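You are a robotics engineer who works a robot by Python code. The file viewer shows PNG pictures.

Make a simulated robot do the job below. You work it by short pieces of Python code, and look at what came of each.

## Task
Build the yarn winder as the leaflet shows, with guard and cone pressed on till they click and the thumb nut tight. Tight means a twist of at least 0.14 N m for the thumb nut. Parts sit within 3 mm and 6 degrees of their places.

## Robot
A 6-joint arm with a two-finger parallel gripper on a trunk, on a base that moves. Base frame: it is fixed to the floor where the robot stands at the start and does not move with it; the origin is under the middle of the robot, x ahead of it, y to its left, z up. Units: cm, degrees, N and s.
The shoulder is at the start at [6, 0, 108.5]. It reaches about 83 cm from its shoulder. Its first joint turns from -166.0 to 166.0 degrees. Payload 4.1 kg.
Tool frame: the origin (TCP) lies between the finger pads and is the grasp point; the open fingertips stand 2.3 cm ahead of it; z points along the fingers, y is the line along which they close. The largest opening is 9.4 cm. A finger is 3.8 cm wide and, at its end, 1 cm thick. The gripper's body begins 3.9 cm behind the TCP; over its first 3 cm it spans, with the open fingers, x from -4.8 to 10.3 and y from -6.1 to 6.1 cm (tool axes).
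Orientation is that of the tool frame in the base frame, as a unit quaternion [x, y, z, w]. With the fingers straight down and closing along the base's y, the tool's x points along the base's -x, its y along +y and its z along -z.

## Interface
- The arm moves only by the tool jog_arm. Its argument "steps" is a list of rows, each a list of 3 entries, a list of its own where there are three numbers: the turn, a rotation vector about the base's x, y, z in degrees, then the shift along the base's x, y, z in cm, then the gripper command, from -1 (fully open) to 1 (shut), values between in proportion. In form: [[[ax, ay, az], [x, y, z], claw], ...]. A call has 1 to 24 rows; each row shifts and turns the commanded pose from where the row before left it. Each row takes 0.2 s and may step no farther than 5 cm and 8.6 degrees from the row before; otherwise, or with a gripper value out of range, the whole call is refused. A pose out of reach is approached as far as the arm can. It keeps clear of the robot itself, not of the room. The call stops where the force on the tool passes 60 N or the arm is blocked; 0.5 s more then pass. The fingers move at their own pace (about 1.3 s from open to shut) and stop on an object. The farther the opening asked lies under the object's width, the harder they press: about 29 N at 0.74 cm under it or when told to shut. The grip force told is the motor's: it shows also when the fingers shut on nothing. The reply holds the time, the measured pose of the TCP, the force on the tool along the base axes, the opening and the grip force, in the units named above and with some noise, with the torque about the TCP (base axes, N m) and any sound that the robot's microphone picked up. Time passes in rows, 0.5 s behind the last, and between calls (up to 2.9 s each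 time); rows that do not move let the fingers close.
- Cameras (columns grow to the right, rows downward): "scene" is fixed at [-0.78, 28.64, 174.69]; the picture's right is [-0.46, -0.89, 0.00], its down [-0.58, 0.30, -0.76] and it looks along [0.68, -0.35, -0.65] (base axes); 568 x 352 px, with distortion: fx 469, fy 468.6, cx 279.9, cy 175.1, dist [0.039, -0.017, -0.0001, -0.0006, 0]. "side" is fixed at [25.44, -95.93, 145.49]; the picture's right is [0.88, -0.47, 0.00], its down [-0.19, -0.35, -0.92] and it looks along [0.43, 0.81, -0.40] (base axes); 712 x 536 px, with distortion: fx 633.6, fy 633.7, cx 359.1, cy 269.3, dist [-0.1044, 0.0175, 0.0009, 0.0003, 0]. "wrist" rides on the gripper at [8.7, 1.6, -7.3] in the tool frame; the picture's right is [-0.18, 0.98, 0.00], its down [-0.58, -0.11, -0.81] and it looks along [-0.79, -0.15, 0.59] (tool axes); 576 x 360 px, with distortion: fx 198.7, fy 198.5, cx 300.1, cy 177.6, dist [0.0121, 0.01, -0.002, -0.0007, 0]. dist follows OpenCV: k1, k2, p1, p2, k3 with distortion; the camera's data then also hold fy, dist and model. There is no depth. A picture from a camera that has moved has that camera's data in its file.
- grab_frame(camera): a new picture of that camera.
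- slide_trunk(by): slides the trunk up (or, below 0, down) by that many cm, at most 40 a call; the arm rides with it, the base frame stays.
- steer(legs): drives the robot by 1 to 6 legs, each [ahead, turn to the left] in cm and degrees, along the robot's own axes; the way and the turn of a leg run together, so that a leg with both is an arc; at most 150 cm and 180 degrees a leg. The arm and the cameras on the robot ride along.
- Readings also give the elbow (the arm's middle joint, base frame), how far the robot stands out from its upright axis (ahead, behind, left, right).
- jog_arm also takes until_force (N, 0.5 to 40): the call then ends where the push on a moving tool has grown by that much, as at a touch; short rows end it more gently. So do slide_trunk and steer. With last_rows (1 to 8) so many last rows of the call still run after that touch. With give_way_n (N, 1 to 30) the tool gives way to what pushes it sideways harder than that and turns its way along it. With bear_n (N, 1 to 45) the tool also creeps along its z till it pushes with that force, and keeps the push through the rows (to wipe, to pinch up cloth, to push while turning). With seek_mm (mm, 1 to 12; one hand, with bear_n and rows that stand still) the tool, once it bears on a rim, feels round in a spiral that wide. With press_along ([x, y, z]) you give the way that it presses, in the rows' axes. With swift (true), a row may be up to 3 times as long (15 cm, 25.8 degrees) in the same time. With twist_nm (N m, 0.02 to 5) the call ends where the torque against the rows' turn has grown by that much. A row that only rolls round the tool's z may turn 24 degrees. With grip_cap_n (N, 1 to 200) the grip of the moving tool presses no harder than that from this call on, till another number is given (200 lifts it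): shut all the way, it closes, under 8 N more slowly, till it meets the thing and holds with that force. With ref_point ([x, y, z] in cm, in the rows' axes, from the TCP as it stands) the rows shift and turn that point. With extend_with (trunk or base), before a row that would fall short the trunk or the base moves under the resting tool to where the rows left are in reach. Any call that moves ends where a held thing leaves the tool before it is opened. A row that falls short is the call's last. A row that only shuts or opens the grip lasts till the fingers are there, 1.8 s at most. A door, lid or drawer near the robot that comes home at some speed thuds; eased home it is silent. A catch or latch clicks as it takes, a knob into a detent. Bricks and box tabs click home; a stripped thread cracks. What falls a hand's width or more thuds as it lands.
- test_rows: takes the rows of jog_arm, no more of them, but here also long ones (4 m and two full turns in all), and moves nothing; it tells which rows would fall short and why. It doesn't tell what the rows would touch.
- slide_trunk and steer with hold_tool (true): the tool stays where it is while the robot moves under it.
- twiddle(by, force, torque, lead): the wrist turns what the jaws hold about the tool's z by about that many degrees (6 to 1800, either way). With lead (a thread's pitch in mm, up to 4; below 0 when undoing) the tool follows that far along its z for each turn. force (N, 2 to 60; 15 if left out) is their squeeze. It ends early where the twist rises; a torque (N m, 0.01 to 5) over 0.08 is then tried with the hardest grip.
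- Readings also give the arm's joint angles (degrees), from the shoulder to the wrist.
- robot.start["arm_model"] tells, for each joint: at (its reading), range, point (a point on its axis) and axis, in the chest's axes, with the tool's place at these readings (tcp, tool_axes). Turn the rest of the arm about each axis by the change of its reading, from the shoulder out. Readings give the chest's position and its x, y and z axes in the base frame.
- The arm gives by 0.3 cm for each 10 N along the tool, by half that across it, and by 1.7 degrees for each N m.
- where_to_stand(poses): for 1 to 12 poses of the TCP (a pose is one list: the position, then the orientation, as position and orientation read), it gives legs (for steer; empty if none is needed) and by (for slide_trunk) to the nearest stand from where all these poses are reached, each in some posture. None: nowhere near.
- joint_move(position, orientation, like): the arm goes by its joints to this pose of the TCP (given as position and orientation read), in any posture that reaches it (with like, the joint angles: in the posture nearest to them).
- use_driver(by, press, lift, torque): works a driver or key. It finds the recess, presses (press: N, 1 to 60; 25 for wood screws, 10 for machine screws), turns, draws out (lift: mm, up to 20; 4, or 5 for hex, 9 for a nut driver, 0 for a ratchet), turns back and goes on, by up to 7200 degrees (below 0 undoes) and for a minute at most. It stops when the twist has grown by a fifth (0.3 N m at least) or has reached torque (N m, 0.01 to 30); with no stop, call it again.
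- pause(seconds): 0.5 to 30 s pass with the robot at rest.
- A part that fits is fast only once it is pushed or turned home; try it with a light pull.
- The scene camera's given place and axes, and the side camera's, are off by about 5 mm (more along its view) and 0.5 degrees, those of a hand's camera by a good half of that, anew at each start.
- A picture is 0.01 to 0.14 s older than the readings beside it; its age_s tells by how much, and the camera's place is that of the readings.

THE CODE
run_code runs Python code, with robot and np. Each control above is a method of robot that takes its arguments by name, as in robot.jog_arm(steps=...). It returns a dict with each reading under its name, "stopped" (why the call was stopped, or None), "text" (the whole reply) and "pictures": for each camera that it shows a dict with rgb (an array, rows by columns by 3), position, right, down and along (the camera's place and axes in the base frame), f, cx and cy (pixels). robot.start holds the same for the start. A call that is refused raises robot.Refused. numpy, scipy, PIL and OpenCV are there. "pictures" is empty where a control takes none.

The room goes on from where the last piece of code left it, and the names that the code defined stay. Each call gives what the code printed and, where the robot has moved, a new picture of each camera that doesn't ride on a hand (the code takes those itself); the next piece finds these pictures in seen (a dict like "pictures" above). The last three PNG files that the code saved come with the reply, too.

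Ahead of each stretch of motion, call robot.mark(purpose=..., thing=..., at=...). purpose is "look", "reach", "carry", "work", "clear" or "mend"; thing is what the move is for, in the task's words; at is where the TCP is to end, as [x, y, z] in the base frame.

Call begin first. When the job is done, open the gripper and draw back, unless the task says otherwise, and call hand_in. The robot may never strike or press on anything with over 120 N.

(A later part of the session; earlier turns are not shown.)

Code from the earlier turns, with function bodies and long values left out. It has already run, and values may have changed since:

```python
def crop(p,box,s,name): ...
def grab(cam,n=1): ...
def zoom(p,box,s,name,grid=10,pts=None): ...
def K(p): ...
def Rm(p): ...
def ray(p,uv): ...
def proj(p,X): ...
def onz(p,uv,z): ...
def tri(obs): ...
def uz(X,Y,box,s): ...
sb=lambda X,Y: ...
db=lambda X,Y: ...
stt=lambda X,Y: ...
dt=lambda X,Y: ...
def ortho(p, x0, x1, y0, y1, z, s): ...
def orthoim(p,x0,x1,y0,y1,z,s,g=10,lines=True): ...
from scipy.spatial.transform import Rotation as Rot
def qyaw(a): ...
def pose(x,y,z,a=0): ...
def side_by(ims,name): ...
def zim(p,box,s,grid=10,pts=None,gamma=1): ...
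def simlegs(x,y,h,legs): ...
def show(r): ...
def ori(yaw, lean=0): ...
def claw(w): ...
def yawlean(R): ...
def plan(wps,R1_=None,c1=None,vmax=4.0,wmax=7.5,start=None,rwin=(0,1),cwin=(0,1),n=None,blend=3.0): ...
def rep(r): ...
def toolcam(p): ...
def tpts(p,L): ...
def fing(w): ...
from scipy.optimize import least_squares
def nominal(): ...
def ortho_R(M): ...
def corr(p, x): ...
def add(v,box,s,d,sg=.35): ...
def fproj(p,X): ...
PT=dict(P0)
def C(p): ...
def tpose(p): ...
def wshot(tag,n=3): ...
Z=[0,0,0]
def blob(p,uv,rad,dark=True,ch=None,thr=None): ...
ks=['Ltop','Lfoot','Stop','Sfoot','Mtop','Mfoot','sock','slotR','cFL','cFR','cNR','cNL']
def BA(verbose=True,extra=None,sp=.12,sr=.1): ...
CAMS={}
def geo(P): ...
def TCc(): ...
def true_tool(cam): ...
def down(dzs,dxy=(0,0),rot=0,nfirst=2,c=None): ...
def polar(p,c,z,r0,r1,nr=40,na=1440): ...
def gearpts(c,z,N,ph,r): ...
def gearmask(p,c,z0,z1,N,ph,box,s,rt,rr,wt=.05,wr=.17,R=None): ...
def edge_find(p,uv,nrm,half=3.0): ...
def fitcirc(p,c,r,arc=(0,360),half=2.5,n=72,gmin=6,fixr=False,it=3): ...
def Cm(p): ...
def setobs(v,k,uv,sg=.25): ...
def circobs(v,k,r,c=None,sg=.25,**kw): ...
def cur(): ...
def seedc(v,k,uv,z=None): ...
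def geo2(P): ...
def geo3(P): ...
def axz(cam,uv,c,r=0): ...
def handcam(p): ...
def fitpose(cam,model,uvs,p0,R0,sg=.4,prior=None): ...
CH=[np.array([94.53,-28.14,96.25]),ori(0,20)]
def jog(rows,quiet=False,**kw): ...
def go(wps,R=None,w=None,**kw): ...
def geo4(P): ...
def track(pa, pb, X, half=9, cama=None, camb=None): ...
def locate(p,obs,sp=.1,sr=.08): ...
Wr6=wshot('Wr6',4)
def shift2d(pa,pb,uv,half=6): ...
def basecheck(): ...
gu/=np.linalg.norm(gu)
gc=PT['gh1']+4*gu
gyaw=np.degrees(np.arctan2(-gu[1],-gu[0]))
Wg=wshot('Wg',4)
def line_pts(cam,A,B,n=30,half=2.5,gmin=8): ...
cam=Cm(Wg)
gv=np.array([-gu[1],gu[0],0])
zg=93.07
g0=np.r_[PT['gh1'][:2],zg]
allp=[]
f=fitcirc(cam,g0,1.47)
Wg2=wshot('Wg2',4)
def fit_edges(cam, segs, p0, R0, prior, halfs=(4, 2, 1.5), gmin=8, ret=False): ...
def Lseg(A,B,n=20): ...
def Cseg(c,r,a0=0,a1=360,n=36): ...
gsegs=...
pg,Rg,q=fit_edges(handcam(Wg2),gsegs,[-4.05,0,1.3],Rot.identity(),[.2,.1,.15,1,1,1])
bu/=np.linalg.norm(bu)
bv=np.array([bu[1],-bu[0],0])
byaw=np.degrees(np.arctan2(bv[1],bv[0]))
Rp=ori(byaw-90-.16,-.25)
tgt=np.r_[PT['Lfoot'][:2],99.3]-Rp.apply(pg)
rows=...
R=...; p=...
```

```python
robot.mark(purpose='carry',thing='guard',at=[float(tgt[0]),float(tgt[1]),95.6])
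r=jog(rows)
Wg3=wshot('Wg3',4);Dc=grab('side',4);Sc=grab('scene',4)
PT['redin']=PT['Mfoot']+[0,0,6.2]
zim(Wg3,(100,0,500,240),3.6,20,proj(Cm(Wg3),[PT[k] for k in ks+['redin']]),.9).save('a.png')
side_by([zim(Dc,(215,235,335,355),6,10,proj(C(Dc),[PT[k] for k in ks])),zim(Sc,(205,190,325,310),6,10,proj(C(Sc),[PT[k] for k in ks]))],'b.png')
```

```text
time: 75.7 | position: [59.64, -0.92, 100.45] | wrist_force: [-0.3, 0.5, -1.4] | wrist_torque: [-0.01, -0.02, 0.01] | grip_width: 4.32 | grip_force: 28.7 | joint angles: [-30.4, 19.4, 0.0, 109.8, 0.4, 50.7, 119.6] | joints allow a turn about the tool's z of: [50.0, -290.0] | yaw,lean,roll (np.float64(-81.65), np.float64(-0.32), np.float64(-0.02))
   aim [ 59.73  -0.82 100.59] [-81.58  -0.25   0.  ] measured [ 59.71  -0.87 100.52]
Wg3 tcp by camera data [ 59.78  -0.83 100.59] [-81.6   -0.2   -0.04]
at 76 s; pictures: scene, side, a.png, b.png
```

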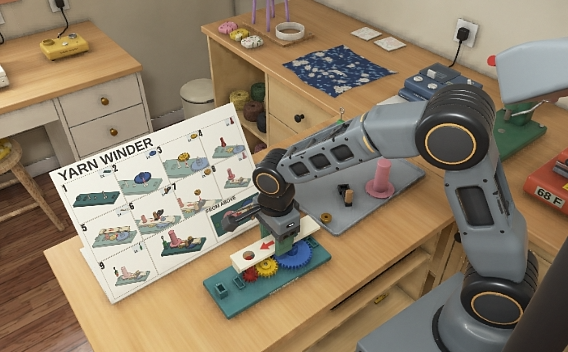

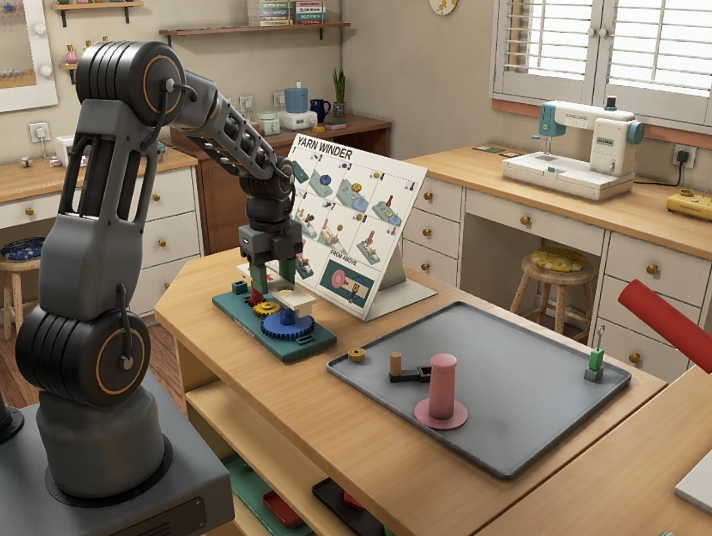

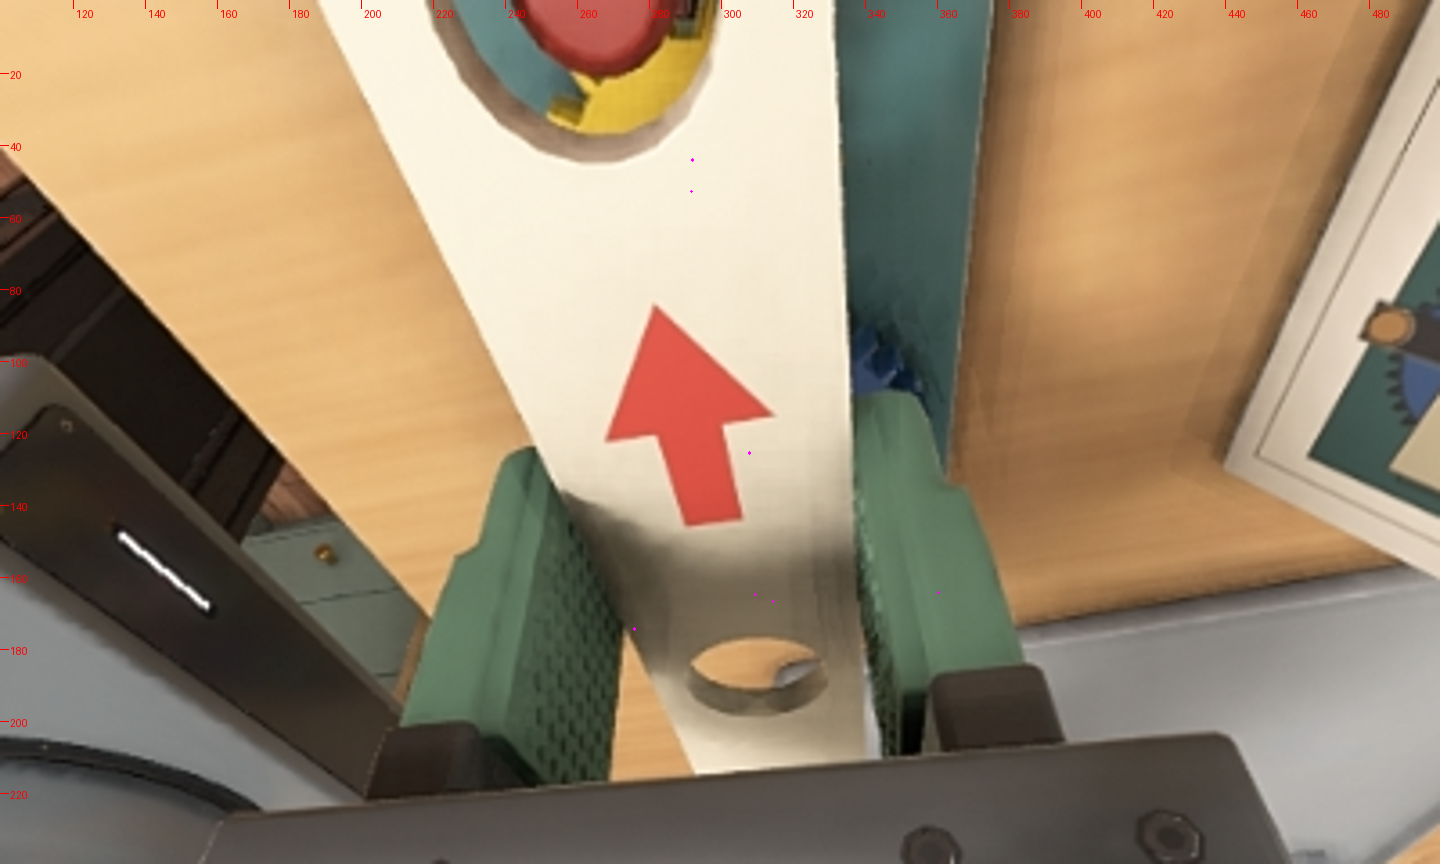

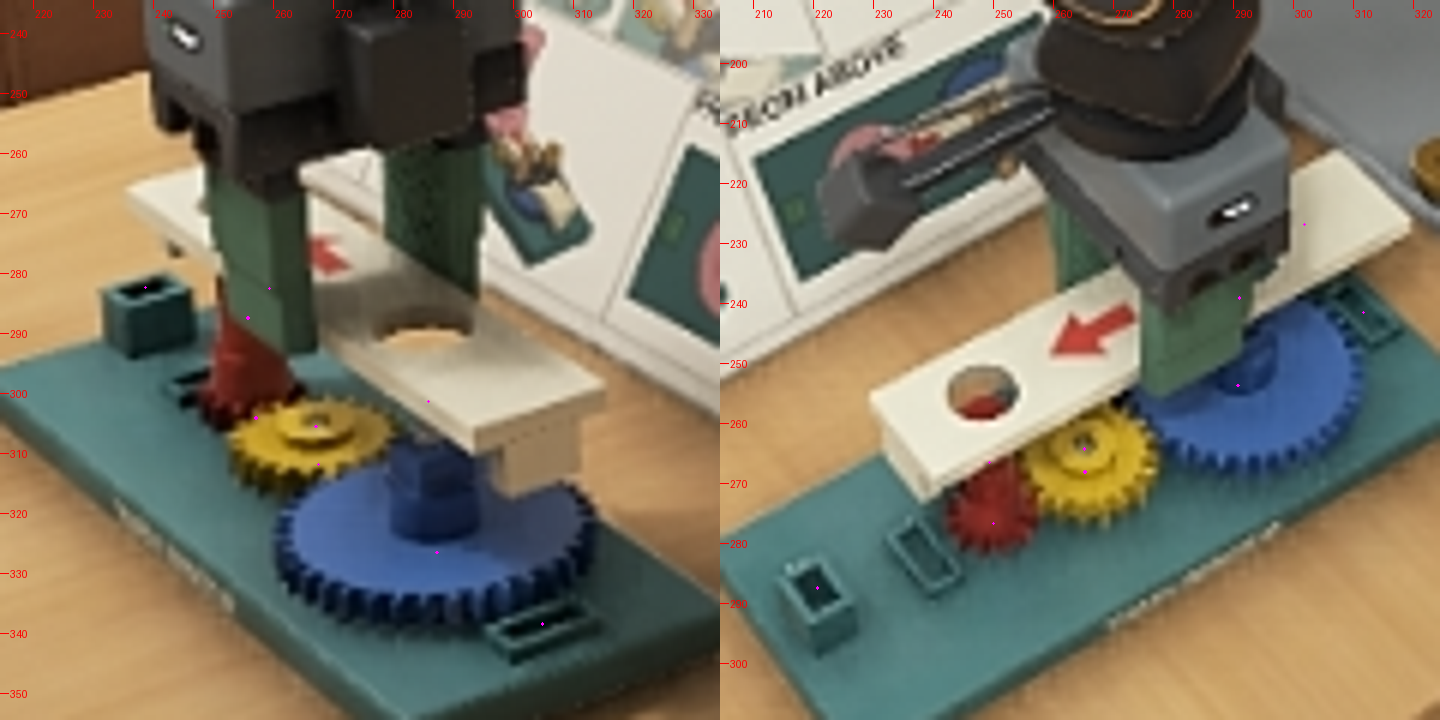

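```python
def multi_fit(items,p0,R0,prior,halfs=(2,1.5,1.2),gmin=8):
    x=np.r_[p0,0,0,0];Q=[]
    for half in halfs:
        R=Rot.from_rotvec(x[3:],degrees=True)*R0;D_=[];Q=[]
        for cam,segs in items:
            M=np.vstack([s[0] for s in segs]);Tn=np.vstack([s[1] for s in segs])
            X=x[:3]+R.apply(M);uv=fproj(cam,X);d=fproj(cam,X+.01*R.apply(Tn))-uv
            nr=np.c_[d[:,1],-d[:,0]];nr/=np.linalg.norm(nr,axis=1)[:,None]
            q,g,ok=edge_find(cam,uv,nr,half);ok&=(g>gmin)&(uv[:,1]>2)&(uv[:,0]>2)&(uv[:,0]<cam['rgb'].shape[1]-3)
            D_.append((cam,M[ok],q[ok],nr[ok]));Q.append(q[ok])
        def f(x):
            R=Rot.from_rotvec(x[3:],degrees=True)*R0
            return np.r_[np.concatenate([((fproj(cam,x[:3]+R.apply(M))-q)*nr).sum(1)/.4 for cam,M,q,nr in D_]),(x-np.r_[p0,0,0,0])/np.array(prior)]
        s=least_squares(f,x,loss='cauchy',f_scale=1.5);x=s.x
    print('fit',x.round(3).tolist(),'sd',np.sqrt(np.diag(np.linalg.inv(s.jac.T@s.jac))),'n',[len(q) for q in Q],'med px',np.median(np.abs(s.fun))*.4)
    return x[:3],Rot.from_rotvec(x[3:],degrees=True)*R0,Q
cS=CAMS['S']|{'rgb':Sc['rgb']};cD=CAMS['D']|{'rgb':Dc['rgb']}
Rz=lambda a:Rot.from_euler('z',a,degrees=True)
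segS=[Lseg([8.5,-2.2,0],[14,-2.2,0],14),Lseg([-6,-2.2,0],[-4.5,-2.2,0],5),Lseg([8.5,2.2,0],[14,2.2,0],14),Lseg([-6,2.2,0],[-2,2.2,0],10),Cseg([11,0,0],1.275,n=20),Lseg([14.35,-2,0],[14.35,2,0],6),Lseg([-6.35,-2,0],[-6.35,2,0],6)]
segD=[Lseg([-6,-2.2,0],[-1,-2.2,0],12),Lseg([-6,2.2,0],[0,2.2,0],14),Lseg([10,2.2,0],[14,2.2,0],8),Lseg([-6.35,-2,0],[-6.35,2,0],8),Lseg([14.35,0,0],[14.35,2,0],4),Cseg([0,0,0],1.473,n=20)]
pgw,Rgw,Q=multi_fit([(cS,segS),(cD,segD)],np.r_[PT['Lfoot'][:2],99.25],Rz(byaw+90),[.3,.3,.3,.3,.3,1])
print('L',PT['Lfoot'],'M end',pgw+Rgw.apply([11,0,0]),PT['Mfoot'])
cam=Cm(Wg3);t,R=true_tool(cam);pg,Rg,q=fit_edges(handcam(Wg3),gsegs,pg,Rot.identity(),[.2,.1,.15,1,1,1])
print('by arm',t+R.apply(pg),t+R.apply(pg+Rg.apply([11,0,0])))
f=fitcirc(cam,PT['Mfoot']+[0,0,6.0],.88,arc=(200,350),half=5,fixr=True);print('red',f['c'],f['rms'],f['n'])
side_by([zim(Dc,(225,250,325,330),7,10,Q[1]),zim(Sc,(220,205,330,285),7,10,Q[0])],'b.png')
zim(Wg3,(200,0,320,60),8,10,f['pts']).save('a.png')
```

```text
fit [60.308, -4.769, 99.264, 0.2, -0.148, -0.07] sd [0.02 0.02 0.02 0.14 0.25 0.14] n [66, 62] med px 0.0761085036501828
L [60.34 -4.84 91.99] M end [58.68  6.11 99.3 ] [58.7   6.01 91.99]
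fit [-4.069, 0.001, 1.281, -0.431, -0.416, -0.099] sd [0.01 0.01 0.01 0.54 0.11 0.05] n 135 med px 0.1529390653152773
by arm [60.31 -4.89 99.22] [58.68  5.99 99.18]
red [58.7   5.93 97.99] 0.10886971724719745 28
at 76 s; pictures: b.png, a.png
```

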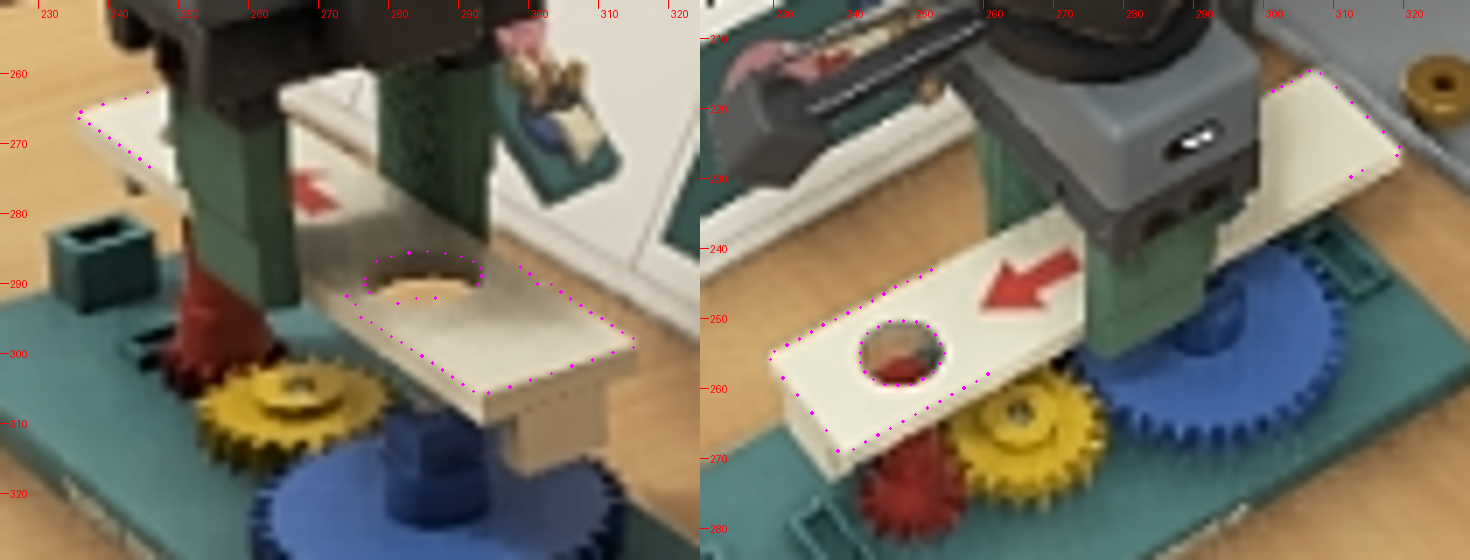

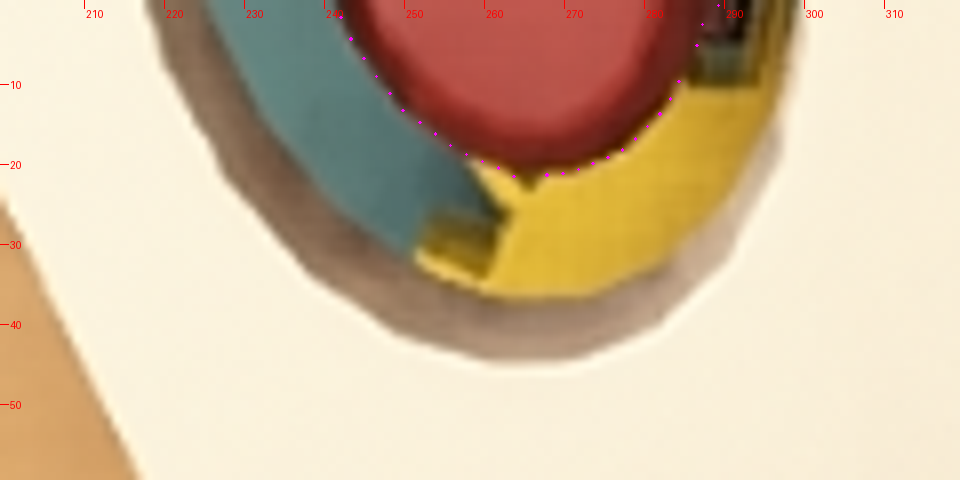

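```python
rows=down([.25,.3,.4,.45,.45,.45,.4,.3,.25,.25,.25,.25,.2,.15,.12,.12,.12,.12,.12,.1,.1,.1],(.02,-.07))
print(sum(x[1][2] for x in rows))
r=jog(rows,until_force=5)
Wg4=wshot('Wg4',4);Dc=grab('side',6);Sc=grab('scene',6)
zim(Wg4,(100,0,500,240),3.6,20,None,.9).save('a.png')
side_by([zim(Dc,(225,265,325,355),7.5,10),zim(Sc,(220,215,330,305),7,10)],'b.png')
```

```text
-5.25
time: 79.3 | position: [59.88, -1.07, 96.42] | wrist_force: [0.6, -0.6, 0.6] | wrist_torque: [0.09, 0.03, 0.02] | grip_width: 4.32 | grip_force: 28.5 | joint angles: [-29.9, 23.7, 0.0, 111.7, 1.3, 44.4, 118.2] | joints allow a turn about the tool's z of: [50.0, -290.0] | stopped in row 16: the force on the tool changed by as much as was asked; the commanded pose now lies on the row's line, as far along as the tool got | yaw,lean,roll (np.float64(-81.56), np.float64(-0.99), np.float64(0.25))
   aim [59.75 -0.89 96.47] [-81.58  -0.25   0.  ] measured [59.93 -1.05 96.47]
Wg4 tcp by camera data [59.97 -1.03 96.52] [-81.38  -0.88   0.17]
at 79 s; pictures: scene, side, a.png, b.png
```

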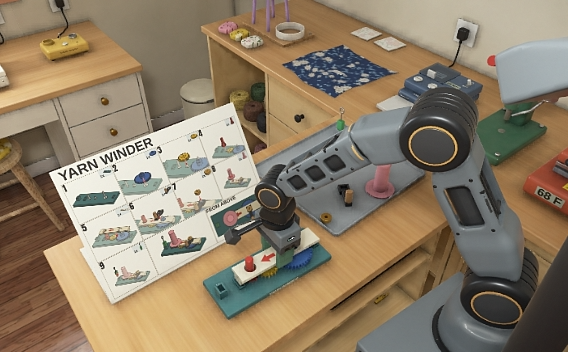

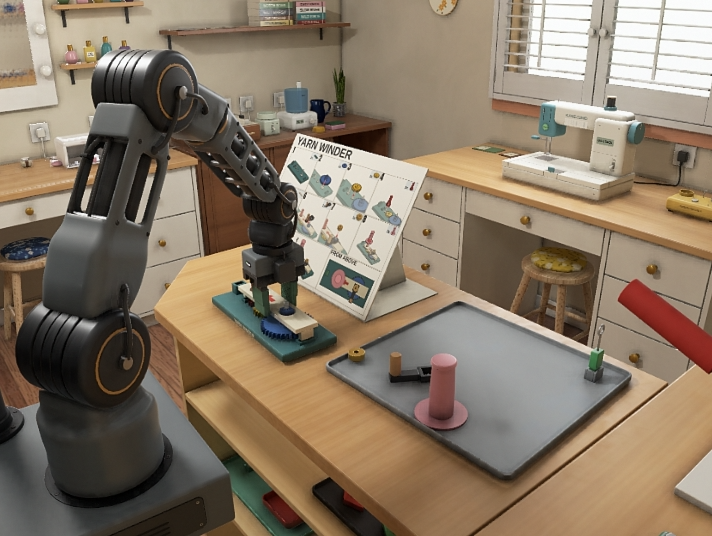

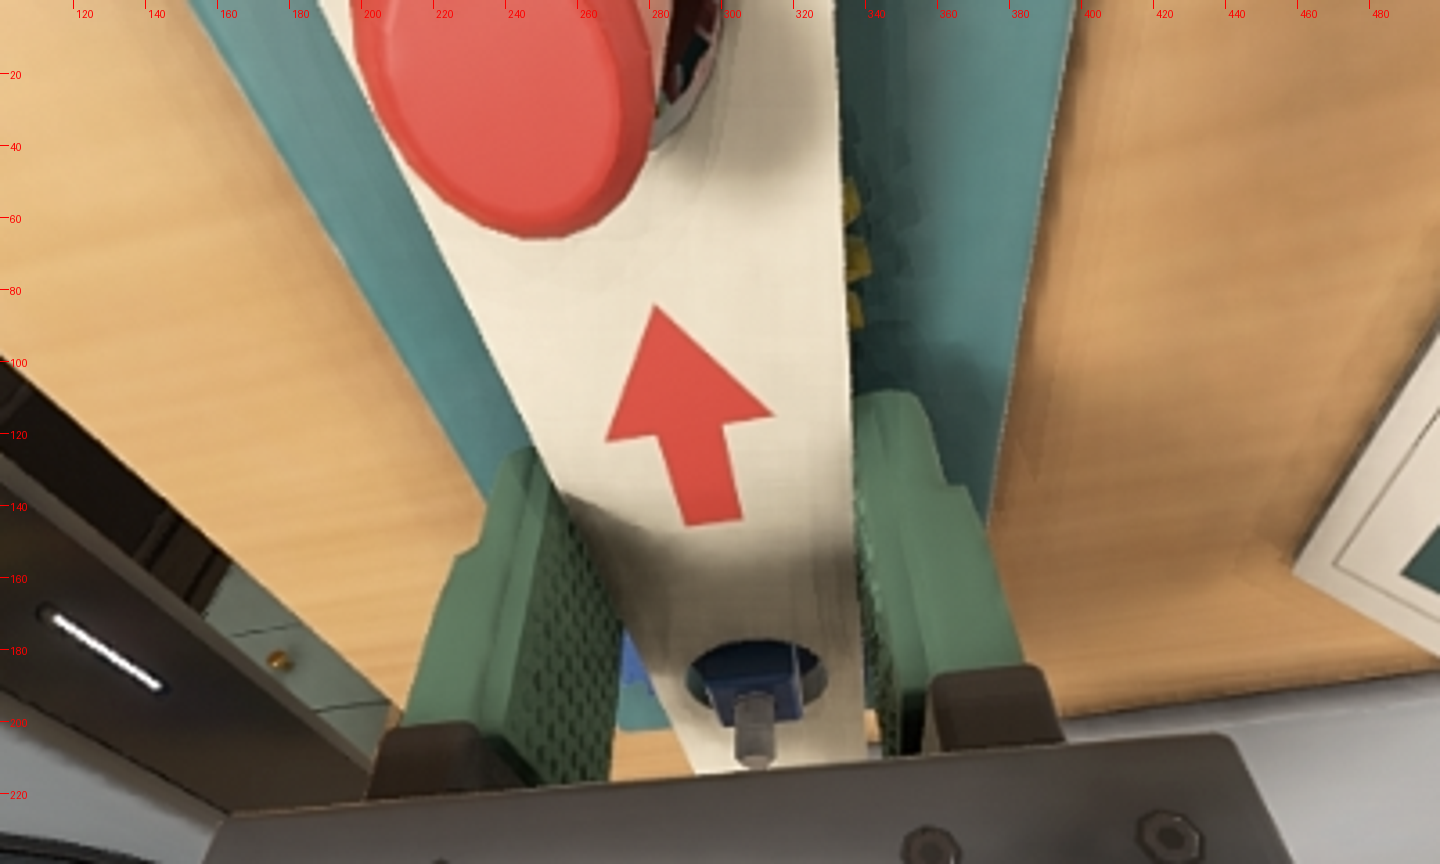

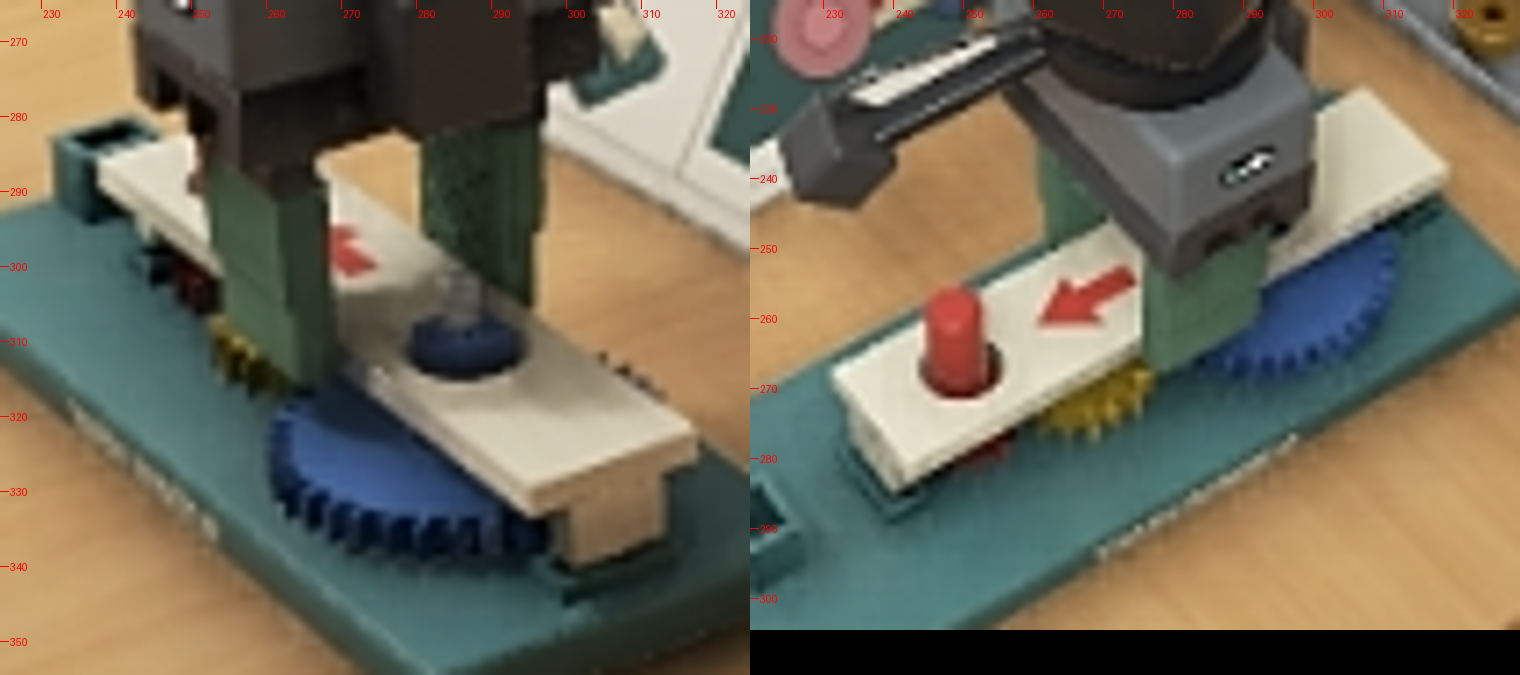

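```python
cS=CAMS['S']|{'rgb':Sc['rgb']};cD=CAMS['D']|{'rgb':Dc['rgb']}
segS2=[s for i,s in enumerate(segS) if i!=4]
segD2=[segD[0],Lseg([-6,2.2,0],[-1,2.2,0],14),Lseg([11,-2.2,0],[14,-2.2,0],6),segD[3],Lseg([14.35,-2,0],[14.35,0,0],4),Cseg([0,0,0],1.473,80,250,n=12)]
def guardfit(Sc,Dc,p0):
    cS=CAMS['S']|{'rgb':Sc['rgb']};cD=CAMS['D']|{'rgb':Dc['rgb']}
    p,R,Q=multi_fit([(cS,segS2),(cD,segD2)],p0,Rz(byaw+90),[.3,.3,.3,.3,.5,1])
    for a in(-6,0,11,14):
        e=p+R.apply([a,0,0])-(PT['Lfoot']+a*bu);print('at',a,'along %.2f across %.2f top z %.2f'%(e@bu,e@bv,e[2]+PT['Lfoot'][2]))
    return Q
Q=guardfit(Sc,Dc,np.r_[PT['Lfoot'][:2]+[.1,-.1],95.15])
cam=Cm(Wg4);t,R=true_tool(cam)
print('by arm',t+R.apply(pg),t+R.apply(pg+Rg.apply([11,0,0])))
f=fitcirc(cam,PT['Mfoot']+[0,0,6.0],.88,arc=(170,370),half=9,fixr=False);print('red',f['c'],f['r'],f['rms'],f['n'])
side_by([zim(Dc,(225,265,325,355),7.5,10,Q[1]),zim(Sc,(220,215,330,305),7,10,Q[0])],'b.png')
side_by([zim(Wg4,(190,0,320,75),6,10,f['pts']),zim(Wg4,(280,165,340,220),10,10,None,.6)],'a.png')
cam6=Cm(Wr6)
for nm,L,z in(('slot',[(205,450),(333,400),(418,655),(308,694)],92.3),('sock',[(1003,368),(1247,268),(1172,500),(967,582)],93.8)):
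    X=onz(cam6,np.array([uz(*xy,(300,0),8) for xy in L]),z)-PT['Lfoot'];print(nm,X@bu,X@bv)
```

```text
fit [60.384, -4.909, 95.052, 0.691, 0.097, -0.158] sd [0.02 0.03 0.02 0.18 0.32 0.16] n [47, 51] med px 0.0874782567175964
at -6 along -0.07 across 0.02 top z 94.98
at 0 along -0.08 across 0.04 top z 95.05
at 11 along -0.08 across 0.07 top z 95.19
at 14 along -0.08 across 0.07 top z 95.22
by arm [60.53 -5.05 95.13] [58.86  5.82 95.22]
red [58.84  5.96 97.99] 0.8967164264213079 0.13393246325253436 39
slot [13.43 14.27 14.3  13.43] [-1.1  -1.04  1.52  1.48]
sock [17.66 18.72 18.71 17.65] [-0.77 -0.76  0.84  0.9 ]
at 79 s; pictures: b.png, a.png
```

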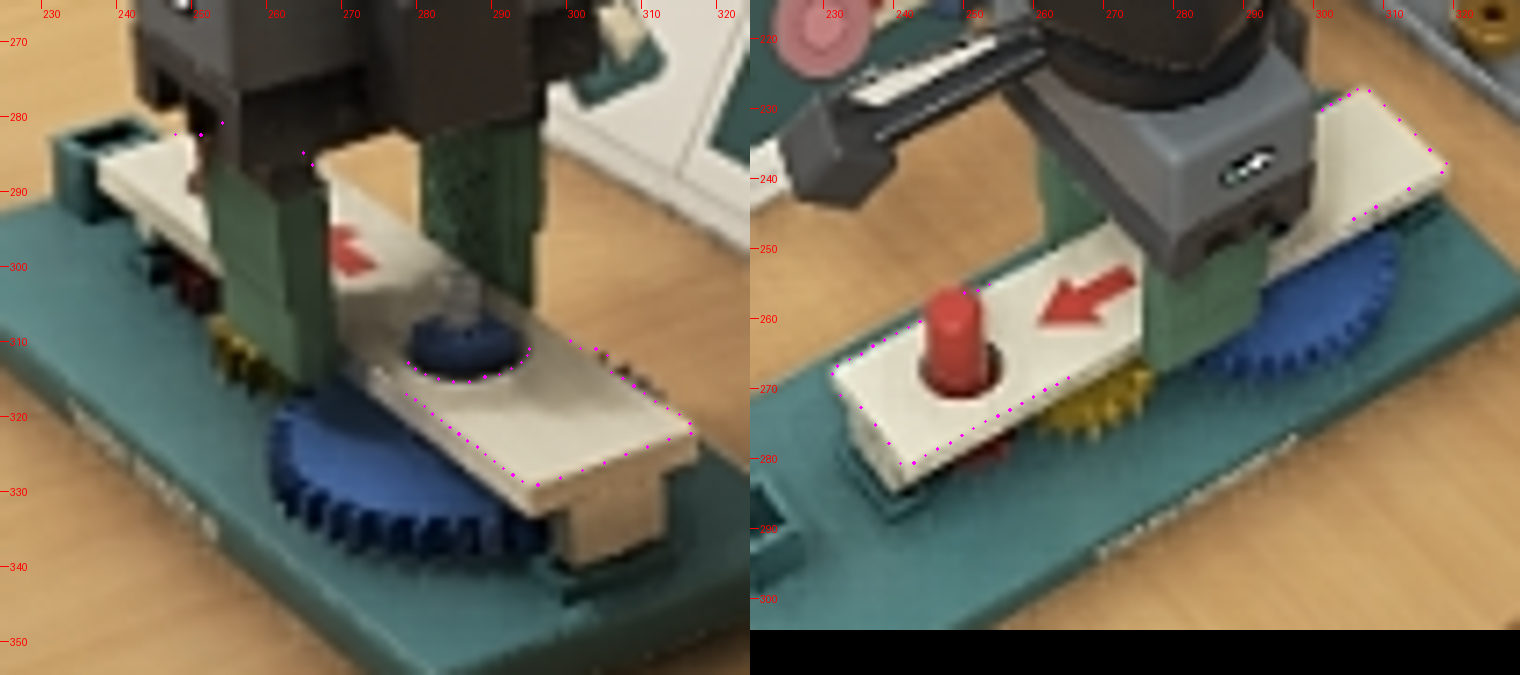

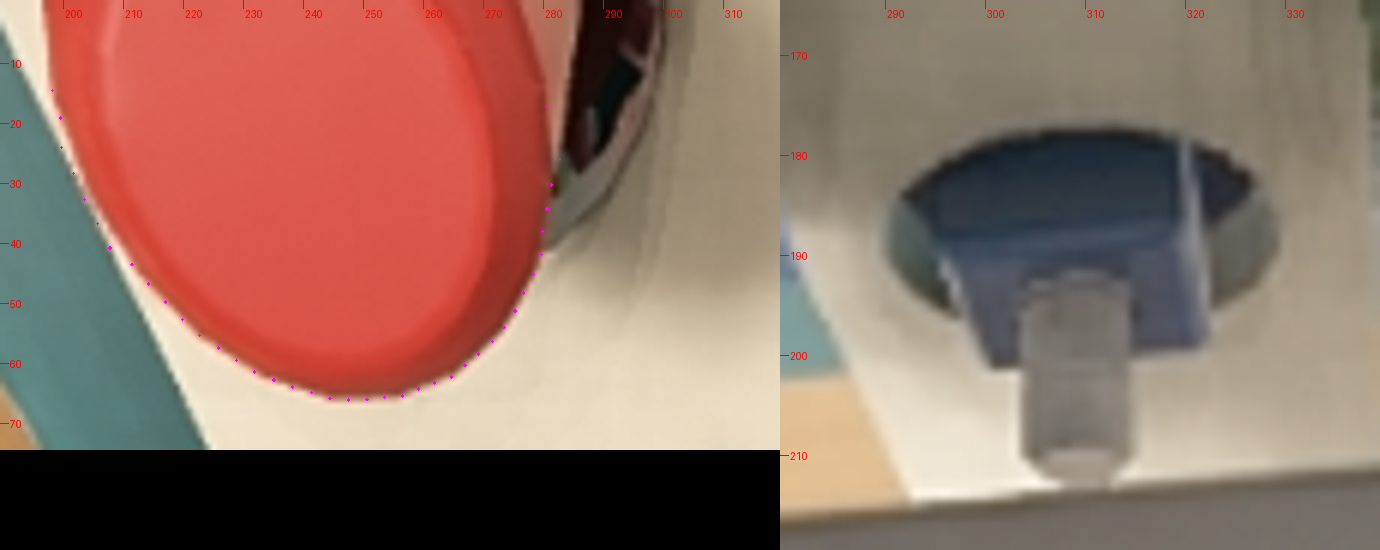

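```python
dd=.10*bu-.04*bv
rows=[[Z,(dd*.5+[0,0,.12]).tolist(),1],[Z,(dd*.5+[0,0,.03]).tolist(),1]]+down([.04,.08,.1,.1,.1,.1,.1,.1,.1,.1,.1,.1,.1,.1])
r=jog(rows,until_force=6)
Wg5=wshot('Wg5',4);Dc=grab('side',6);Sc=grab('scene',6)
Q=guardfit(Sc,Dc,np.r_[PT['Lfoot'][:2],cur()[0][2]-1.35])
zim(Wg5,(100,0,500,240),3.6,20,None,.9).save('a.png')
side_by([zim(Dc,(225,265,325,355),7.5,10),zim(Sc,(220,215,330,305),7,10)],'b.png')
```

```text
time: 83.0 | position: [59.7, -1.0, 95.7] | wrist_force: [-0.1, 0.4, 1.0] | wrist_torque: [0.0, 0.04, -0.04] | grip_width: 4.32 | grip_force: 28.7 | joint angles: [-30.3, 24.8, 0.0, 111.7, 0.3, 43.6, 119.6] | joints allow a turn about the tool's z of: [50.0, -290.0] | heard: snap | stopped in row 16: the force on the tool changed by as much as was asked; the commanded pose now lies on the row's line, as far along as the tool got | yaw,lean,roll (np.float64(-81.65), np.float64(-0.1), np.float64(0.24))
   aim [59.69 -0.8  95.69] [-81.58  -0.25   0.  ] measured [59.82 -1.01 95.69]
Wg5 tcp by camera data [59.94 -1.02 95.68] [-81.65  -0.03  -0.01]
fit [60.307, -4.842, 94.372, 0.141, 0.133, -0.084] sd [0.02 0.03 0.02 0.17 0.32 0.16] n [46, 50] med px 0.08752875788342834
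at -6 along 0.00 across -0.04 top z 94.36
at 0 along 0.00 across -0.03 top z 94.37
at 11 along 0.00 across -0.01 top z 94.40
at 14 along 0.00 across -0.01 top z 94.41
at 83 s; pictures: scene, side, a.png, b.png
```

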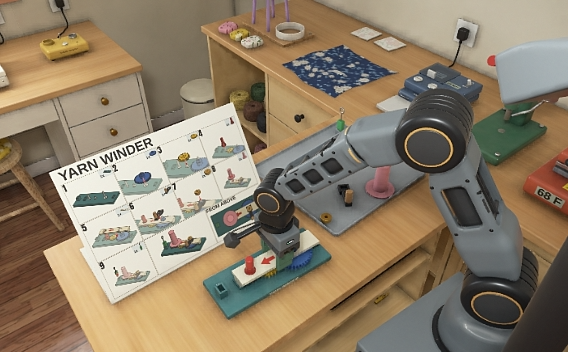

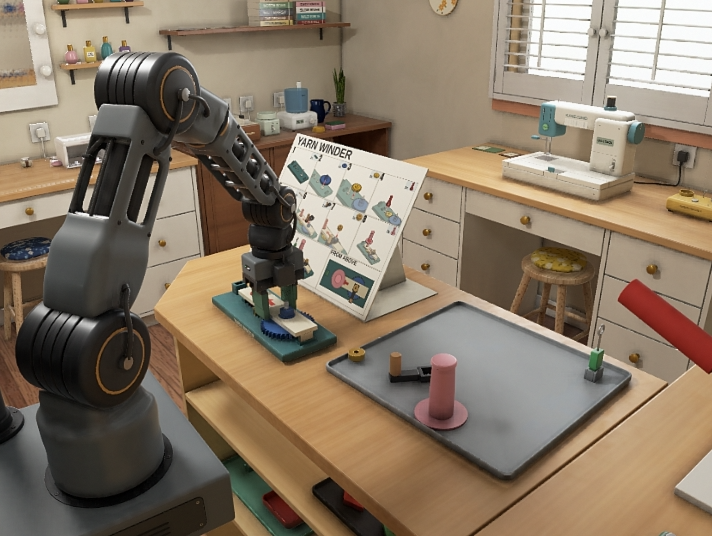

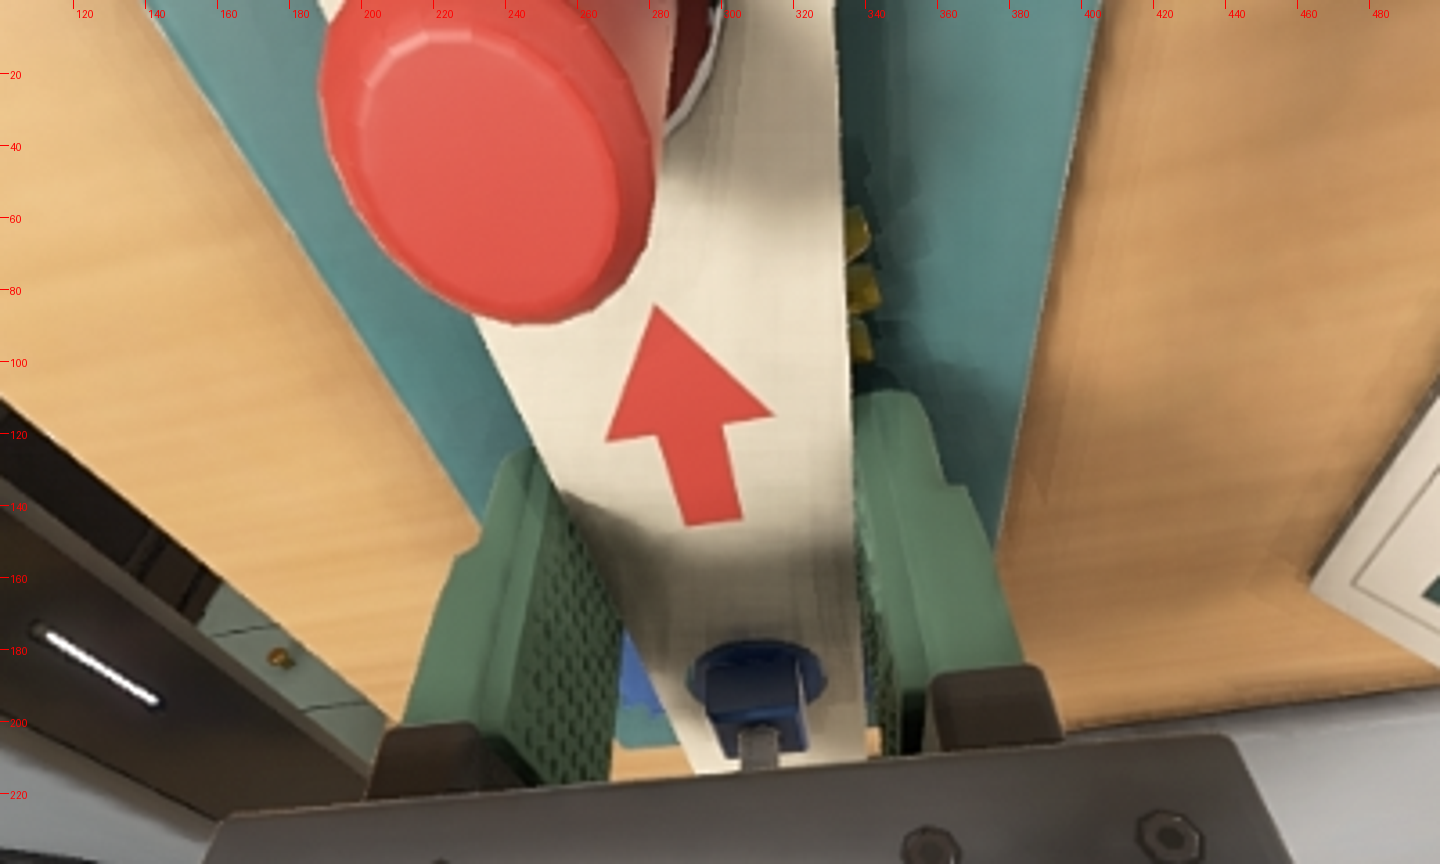

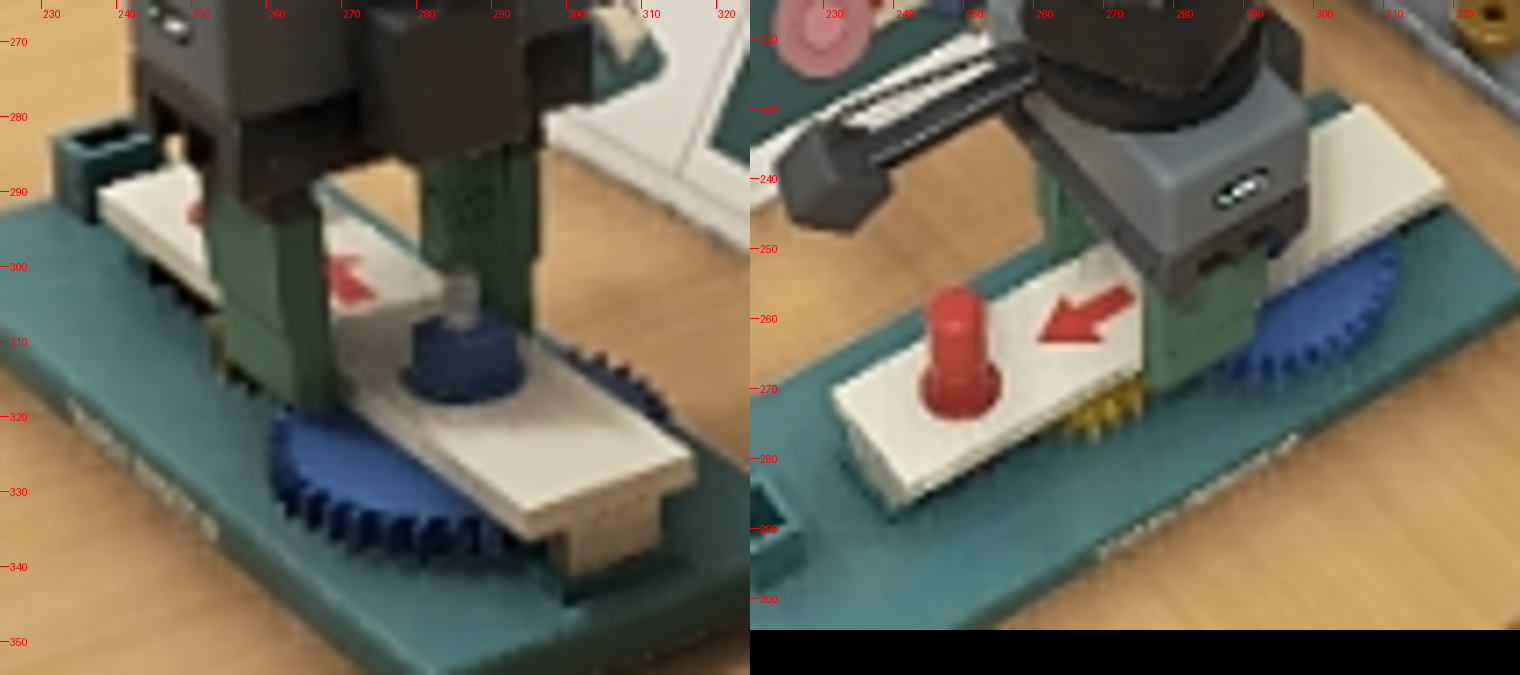

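```python
robot.mark(purpose='work',thing='guard',at=[59.75,-0.85,95.65])
r=jog(down([.12,.12,.12,.1,.1,.1,.08,.08]),until_force=16)
z0=cur()[0][2]
r=jog(down([-.06,-.06,-.05,-.05,-.04,-.04]),until_force=3)
print('rise',cur()[0][2]-z0)
Dc=grab('side',6);Sc=grab('scene',6)
Q=guardfit(Sc,Dc,np.r_[PT['Lfoot'][:2],94.38])
Dn,Sn=basecheck()
```

```text
time: 85.3 | position: [59.7, -1.0, 95.7] | wrist_force: [0.5, -0.9, 0.3] | wrist_torque: [-0.04, -0.01, 0.02] | grip_width: 4.32 | grip_force: 28.7 | joint angles: [-30.3, 24.7, 0.0, 111.7, 0.3, 43.6, 119.6] | joints allow a turn about the tool's z of: [50.0, -290.0] | stopped in row 8: the force on the tool changed by as much as was asked; the commanded pose now lies on the row's line, as far along as the tool got | yaw,lean,roll (np.float64(-81.65), np.float64(-0.1), np.float64(0.24))
   aim [59.69 -0.8  95.69] [-81.58  -0.25   0.  ] measured [59.82 -1.01 95.69]
time: 87.0 | position: [59.71, -1.0, 95.7] | wrist_force: [-0.6, -0.2, -0.8] | wrist_torque: [0.01, -0.02, 0.04] | grip_width: 4.32 | grip_force: 28.5 | joint angles: [-30.3, 24.8, 0.0, 111.7, 0.3, 43.6, 119.6] | joints allow a turn about the tool's z of: [50.0, -290.0] | stopped in row 6: the force on the tool changed by as much as was asked; the commanded pose now lies on the row's line, as far along as the tool got | yaw,lean,roll (np.float64(-81.65), np.float64(-0.1), np.float64(0.24))
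   aim [59.69 -0.8  95.69] [-81.58  -0.25   0.  ] measured [59.82 -1.01 95.69]
rise 0.00018233728034999785
fit [60.308, -4.841, 94.372, 0.192, 0.138, -0.024] sd [0.02 0.03 0.02 0.17 0.31 0.16] n [45, 52] med px 0.08435234633051733
at -6 along 0.00 across -0.03 top z 94.35
at 0 along 0.00 across -0.03 top z 94.37
at 11 along 0.00 across -0.02 top z 94.41
at 14 along 0.00 across -0.02 top z 94.42
cNL side [ 0.02 -0.01] 0.0034325933334877073 scene [0.01 0.02] 0.0005925189087450571
cNR side [-0.02 -0.12] 0.017313557906702266 scene [-0.08 -0.06] 0.004469924462626804
cFR side [-0.01  0.5 ] 0.04178893433244601 scene [ 2.13 -2.17] 1.550891974899229
cFL side [-1.86 -3.78] 1.2118153445378592 scene [-0.03 -0.  ] 0.00025616520500775636
sock side [-2.05 -0.08] 0.29031527044761757 scene [0. 0.] 0.007930066290804774
lf4 side [-4.06 -1.33] 1.1311684948154497 scene [-0.    0.01] 0.0007993938260753517
at 87 s; pictures: scene, side
```

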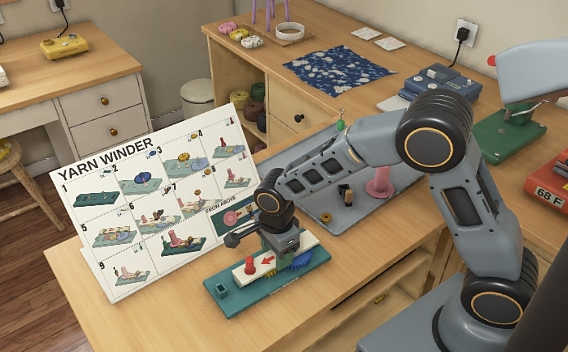

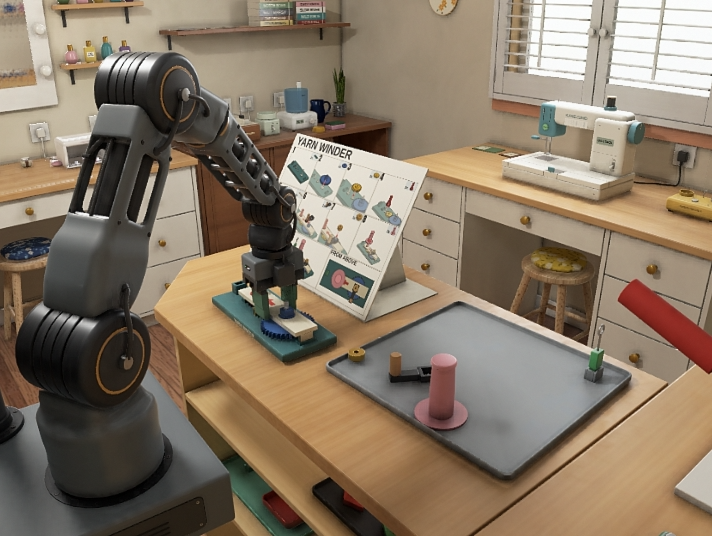

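```python
zc=91.6
O=[(547,303),(862,105),(857,320),(580,474)];I=[(607,290),(801,183),(806,328),(617,427)]
Ow=onz(CAMS['Wb'],np.array([uz(*xy,(360,0),6) for xy in O]),zc);Iw=onz(CAMS['Wb'],np.array([uz(*xy,(360,0),6) for xy in I]),zc)
print(Ow,Iw,Ow.mean(0),Iw.mean(0),PT['knobtop'])
for i in range(4):
    e=Ow[(i+1)%4]-Ow[i];e2=Iw[(i+1)%4]-Iw[i];print(np.linalg.norm(e),np.degrees(np.arctan2(e[1],e[0])),np.linalg.norm(e2))
print('height',axz(CAMS['Wb'],uz(510,268,(360,0),6),Ow[0]))
side_by([orthoim(CAMS[v],66,78,-32,-23,zc,55,1,False) for v in('Wb','Wc','S')],'a.png')
```

```text
[[ 75.11 -29.77  91.6 ]
 [ 72.44 -28.75  91.6 ]
 [ 73.43 -26.16  91.6 ]
 [ 76.09 -27.14  91.6 ]] [[ 74.68 -29.27  91.6 ]
 [ 73.07 -28.49  91.6 ]
 [ 73.76 -26.61  91.6 ]
 [ 75.5  -27.38  91.6 ]] [ 74.26 -27.96  91.6 ] [ 74.25 -27.93  91.6 ] [ 69.39 -26.14  95.11]
2.856249523441263 159.13511644020937 1.7917955882359085
2.779879587698395 69.14777190670297 2.0015600159557527
2.840093901331246 -20.326606750421536 1.911431405371375
2.8066118168207015 -110.5199778161609 2.061749405554614
height 90.52285613433422
at 87 s; pictures: a.png
```

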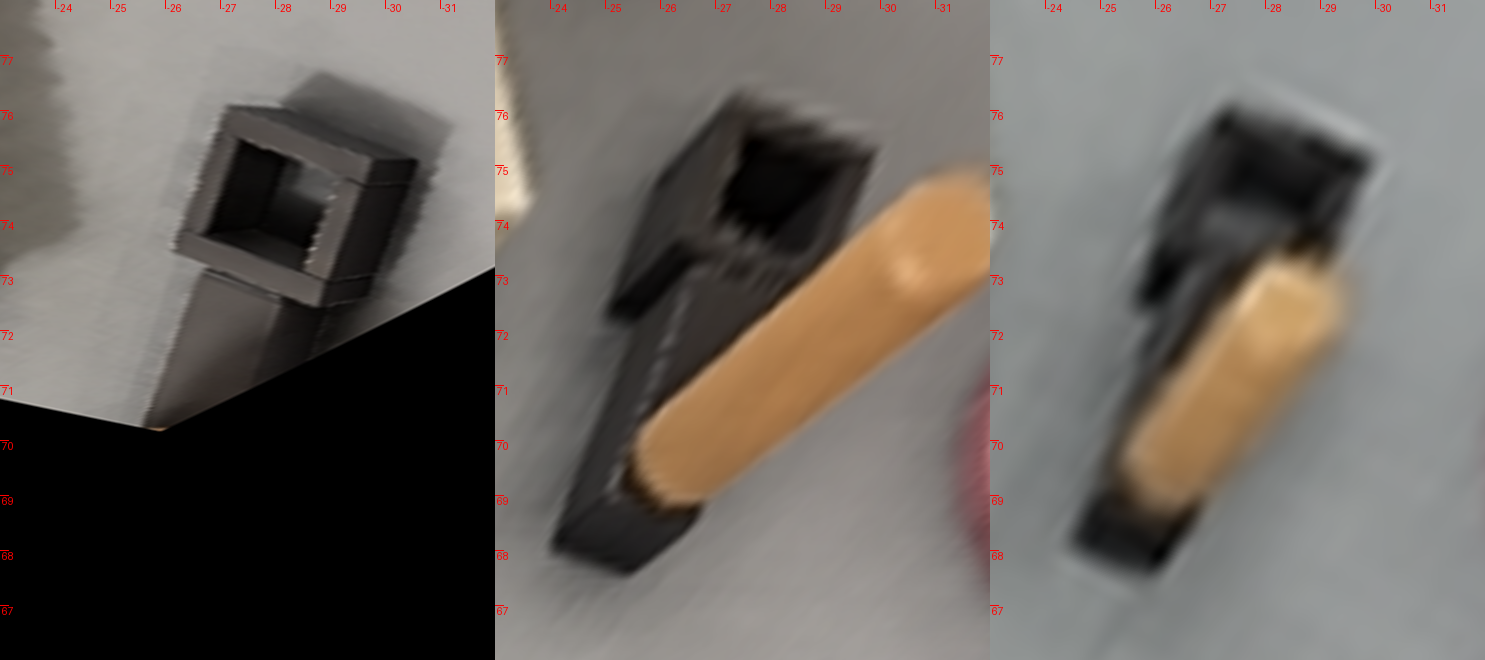

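```python
CH[0][:2]=[59.74,-0.85]
kc=np.array([74.26,-27.96,91.6]);kyaw=-20.6
robot.mark(purpose='clear',thing='guard',at=[59.7,-0.85,101])
r=jog([[Z,Z,claw(5.8)]],quiet=True)
robot.mark(purpose='reach',thing='crank',at=[74.26,-27.96,92.95])
p=CH[0]
rows=go([[p[0],p[1],103.5],[kc[0],kc[1],103.5],[kc[0],kc[1],97.6]],ori(kyaw),4.8,vmax=3.8,rwin=(.2,.8),cwin=(.3,.7),blend=4)+down([.5,.3,.15],c=claw(4.8))
print(len(rows));r=jog(rows)
Wk=wshot('Wk',4)
zim(Wk,(100,0,500,240),3.6,20,proj(Cm(Wk),np.r_[Ow,[PT['knobtop'],PT['conetop'],PT['nuttop']]]),.8).save('a.png')
```

```text
19
time: 91.9 | position: [74.17, -27.94, 96.62] | wrist_force: [-0.4, 0.6, -0.1] | wrist_torque: [-0.02, -0.01, 0.01] | grip_width: 4.82 | grip_force: 0.1 | joint angles: [8.7, 31.6, 0.0, 98.2, -0.5, 50.3, 20.2] | joints allow a turn about the tool's z of: [150.0, -190.0] | yaw,lean,roll (np.float64(-20.73), np.float64(0.06), np.float64(0.34))
   aim [ 74.26 -27.96  96.65] [-20.6   0.   -0. ] measured [ 74.16 -27.93  96.63]
Wk tcp by camera data [ 74.15 -27.92  96.64] [-20.73   0.09   0.28]
at 92 s; pictures: scene, side, a.png
```

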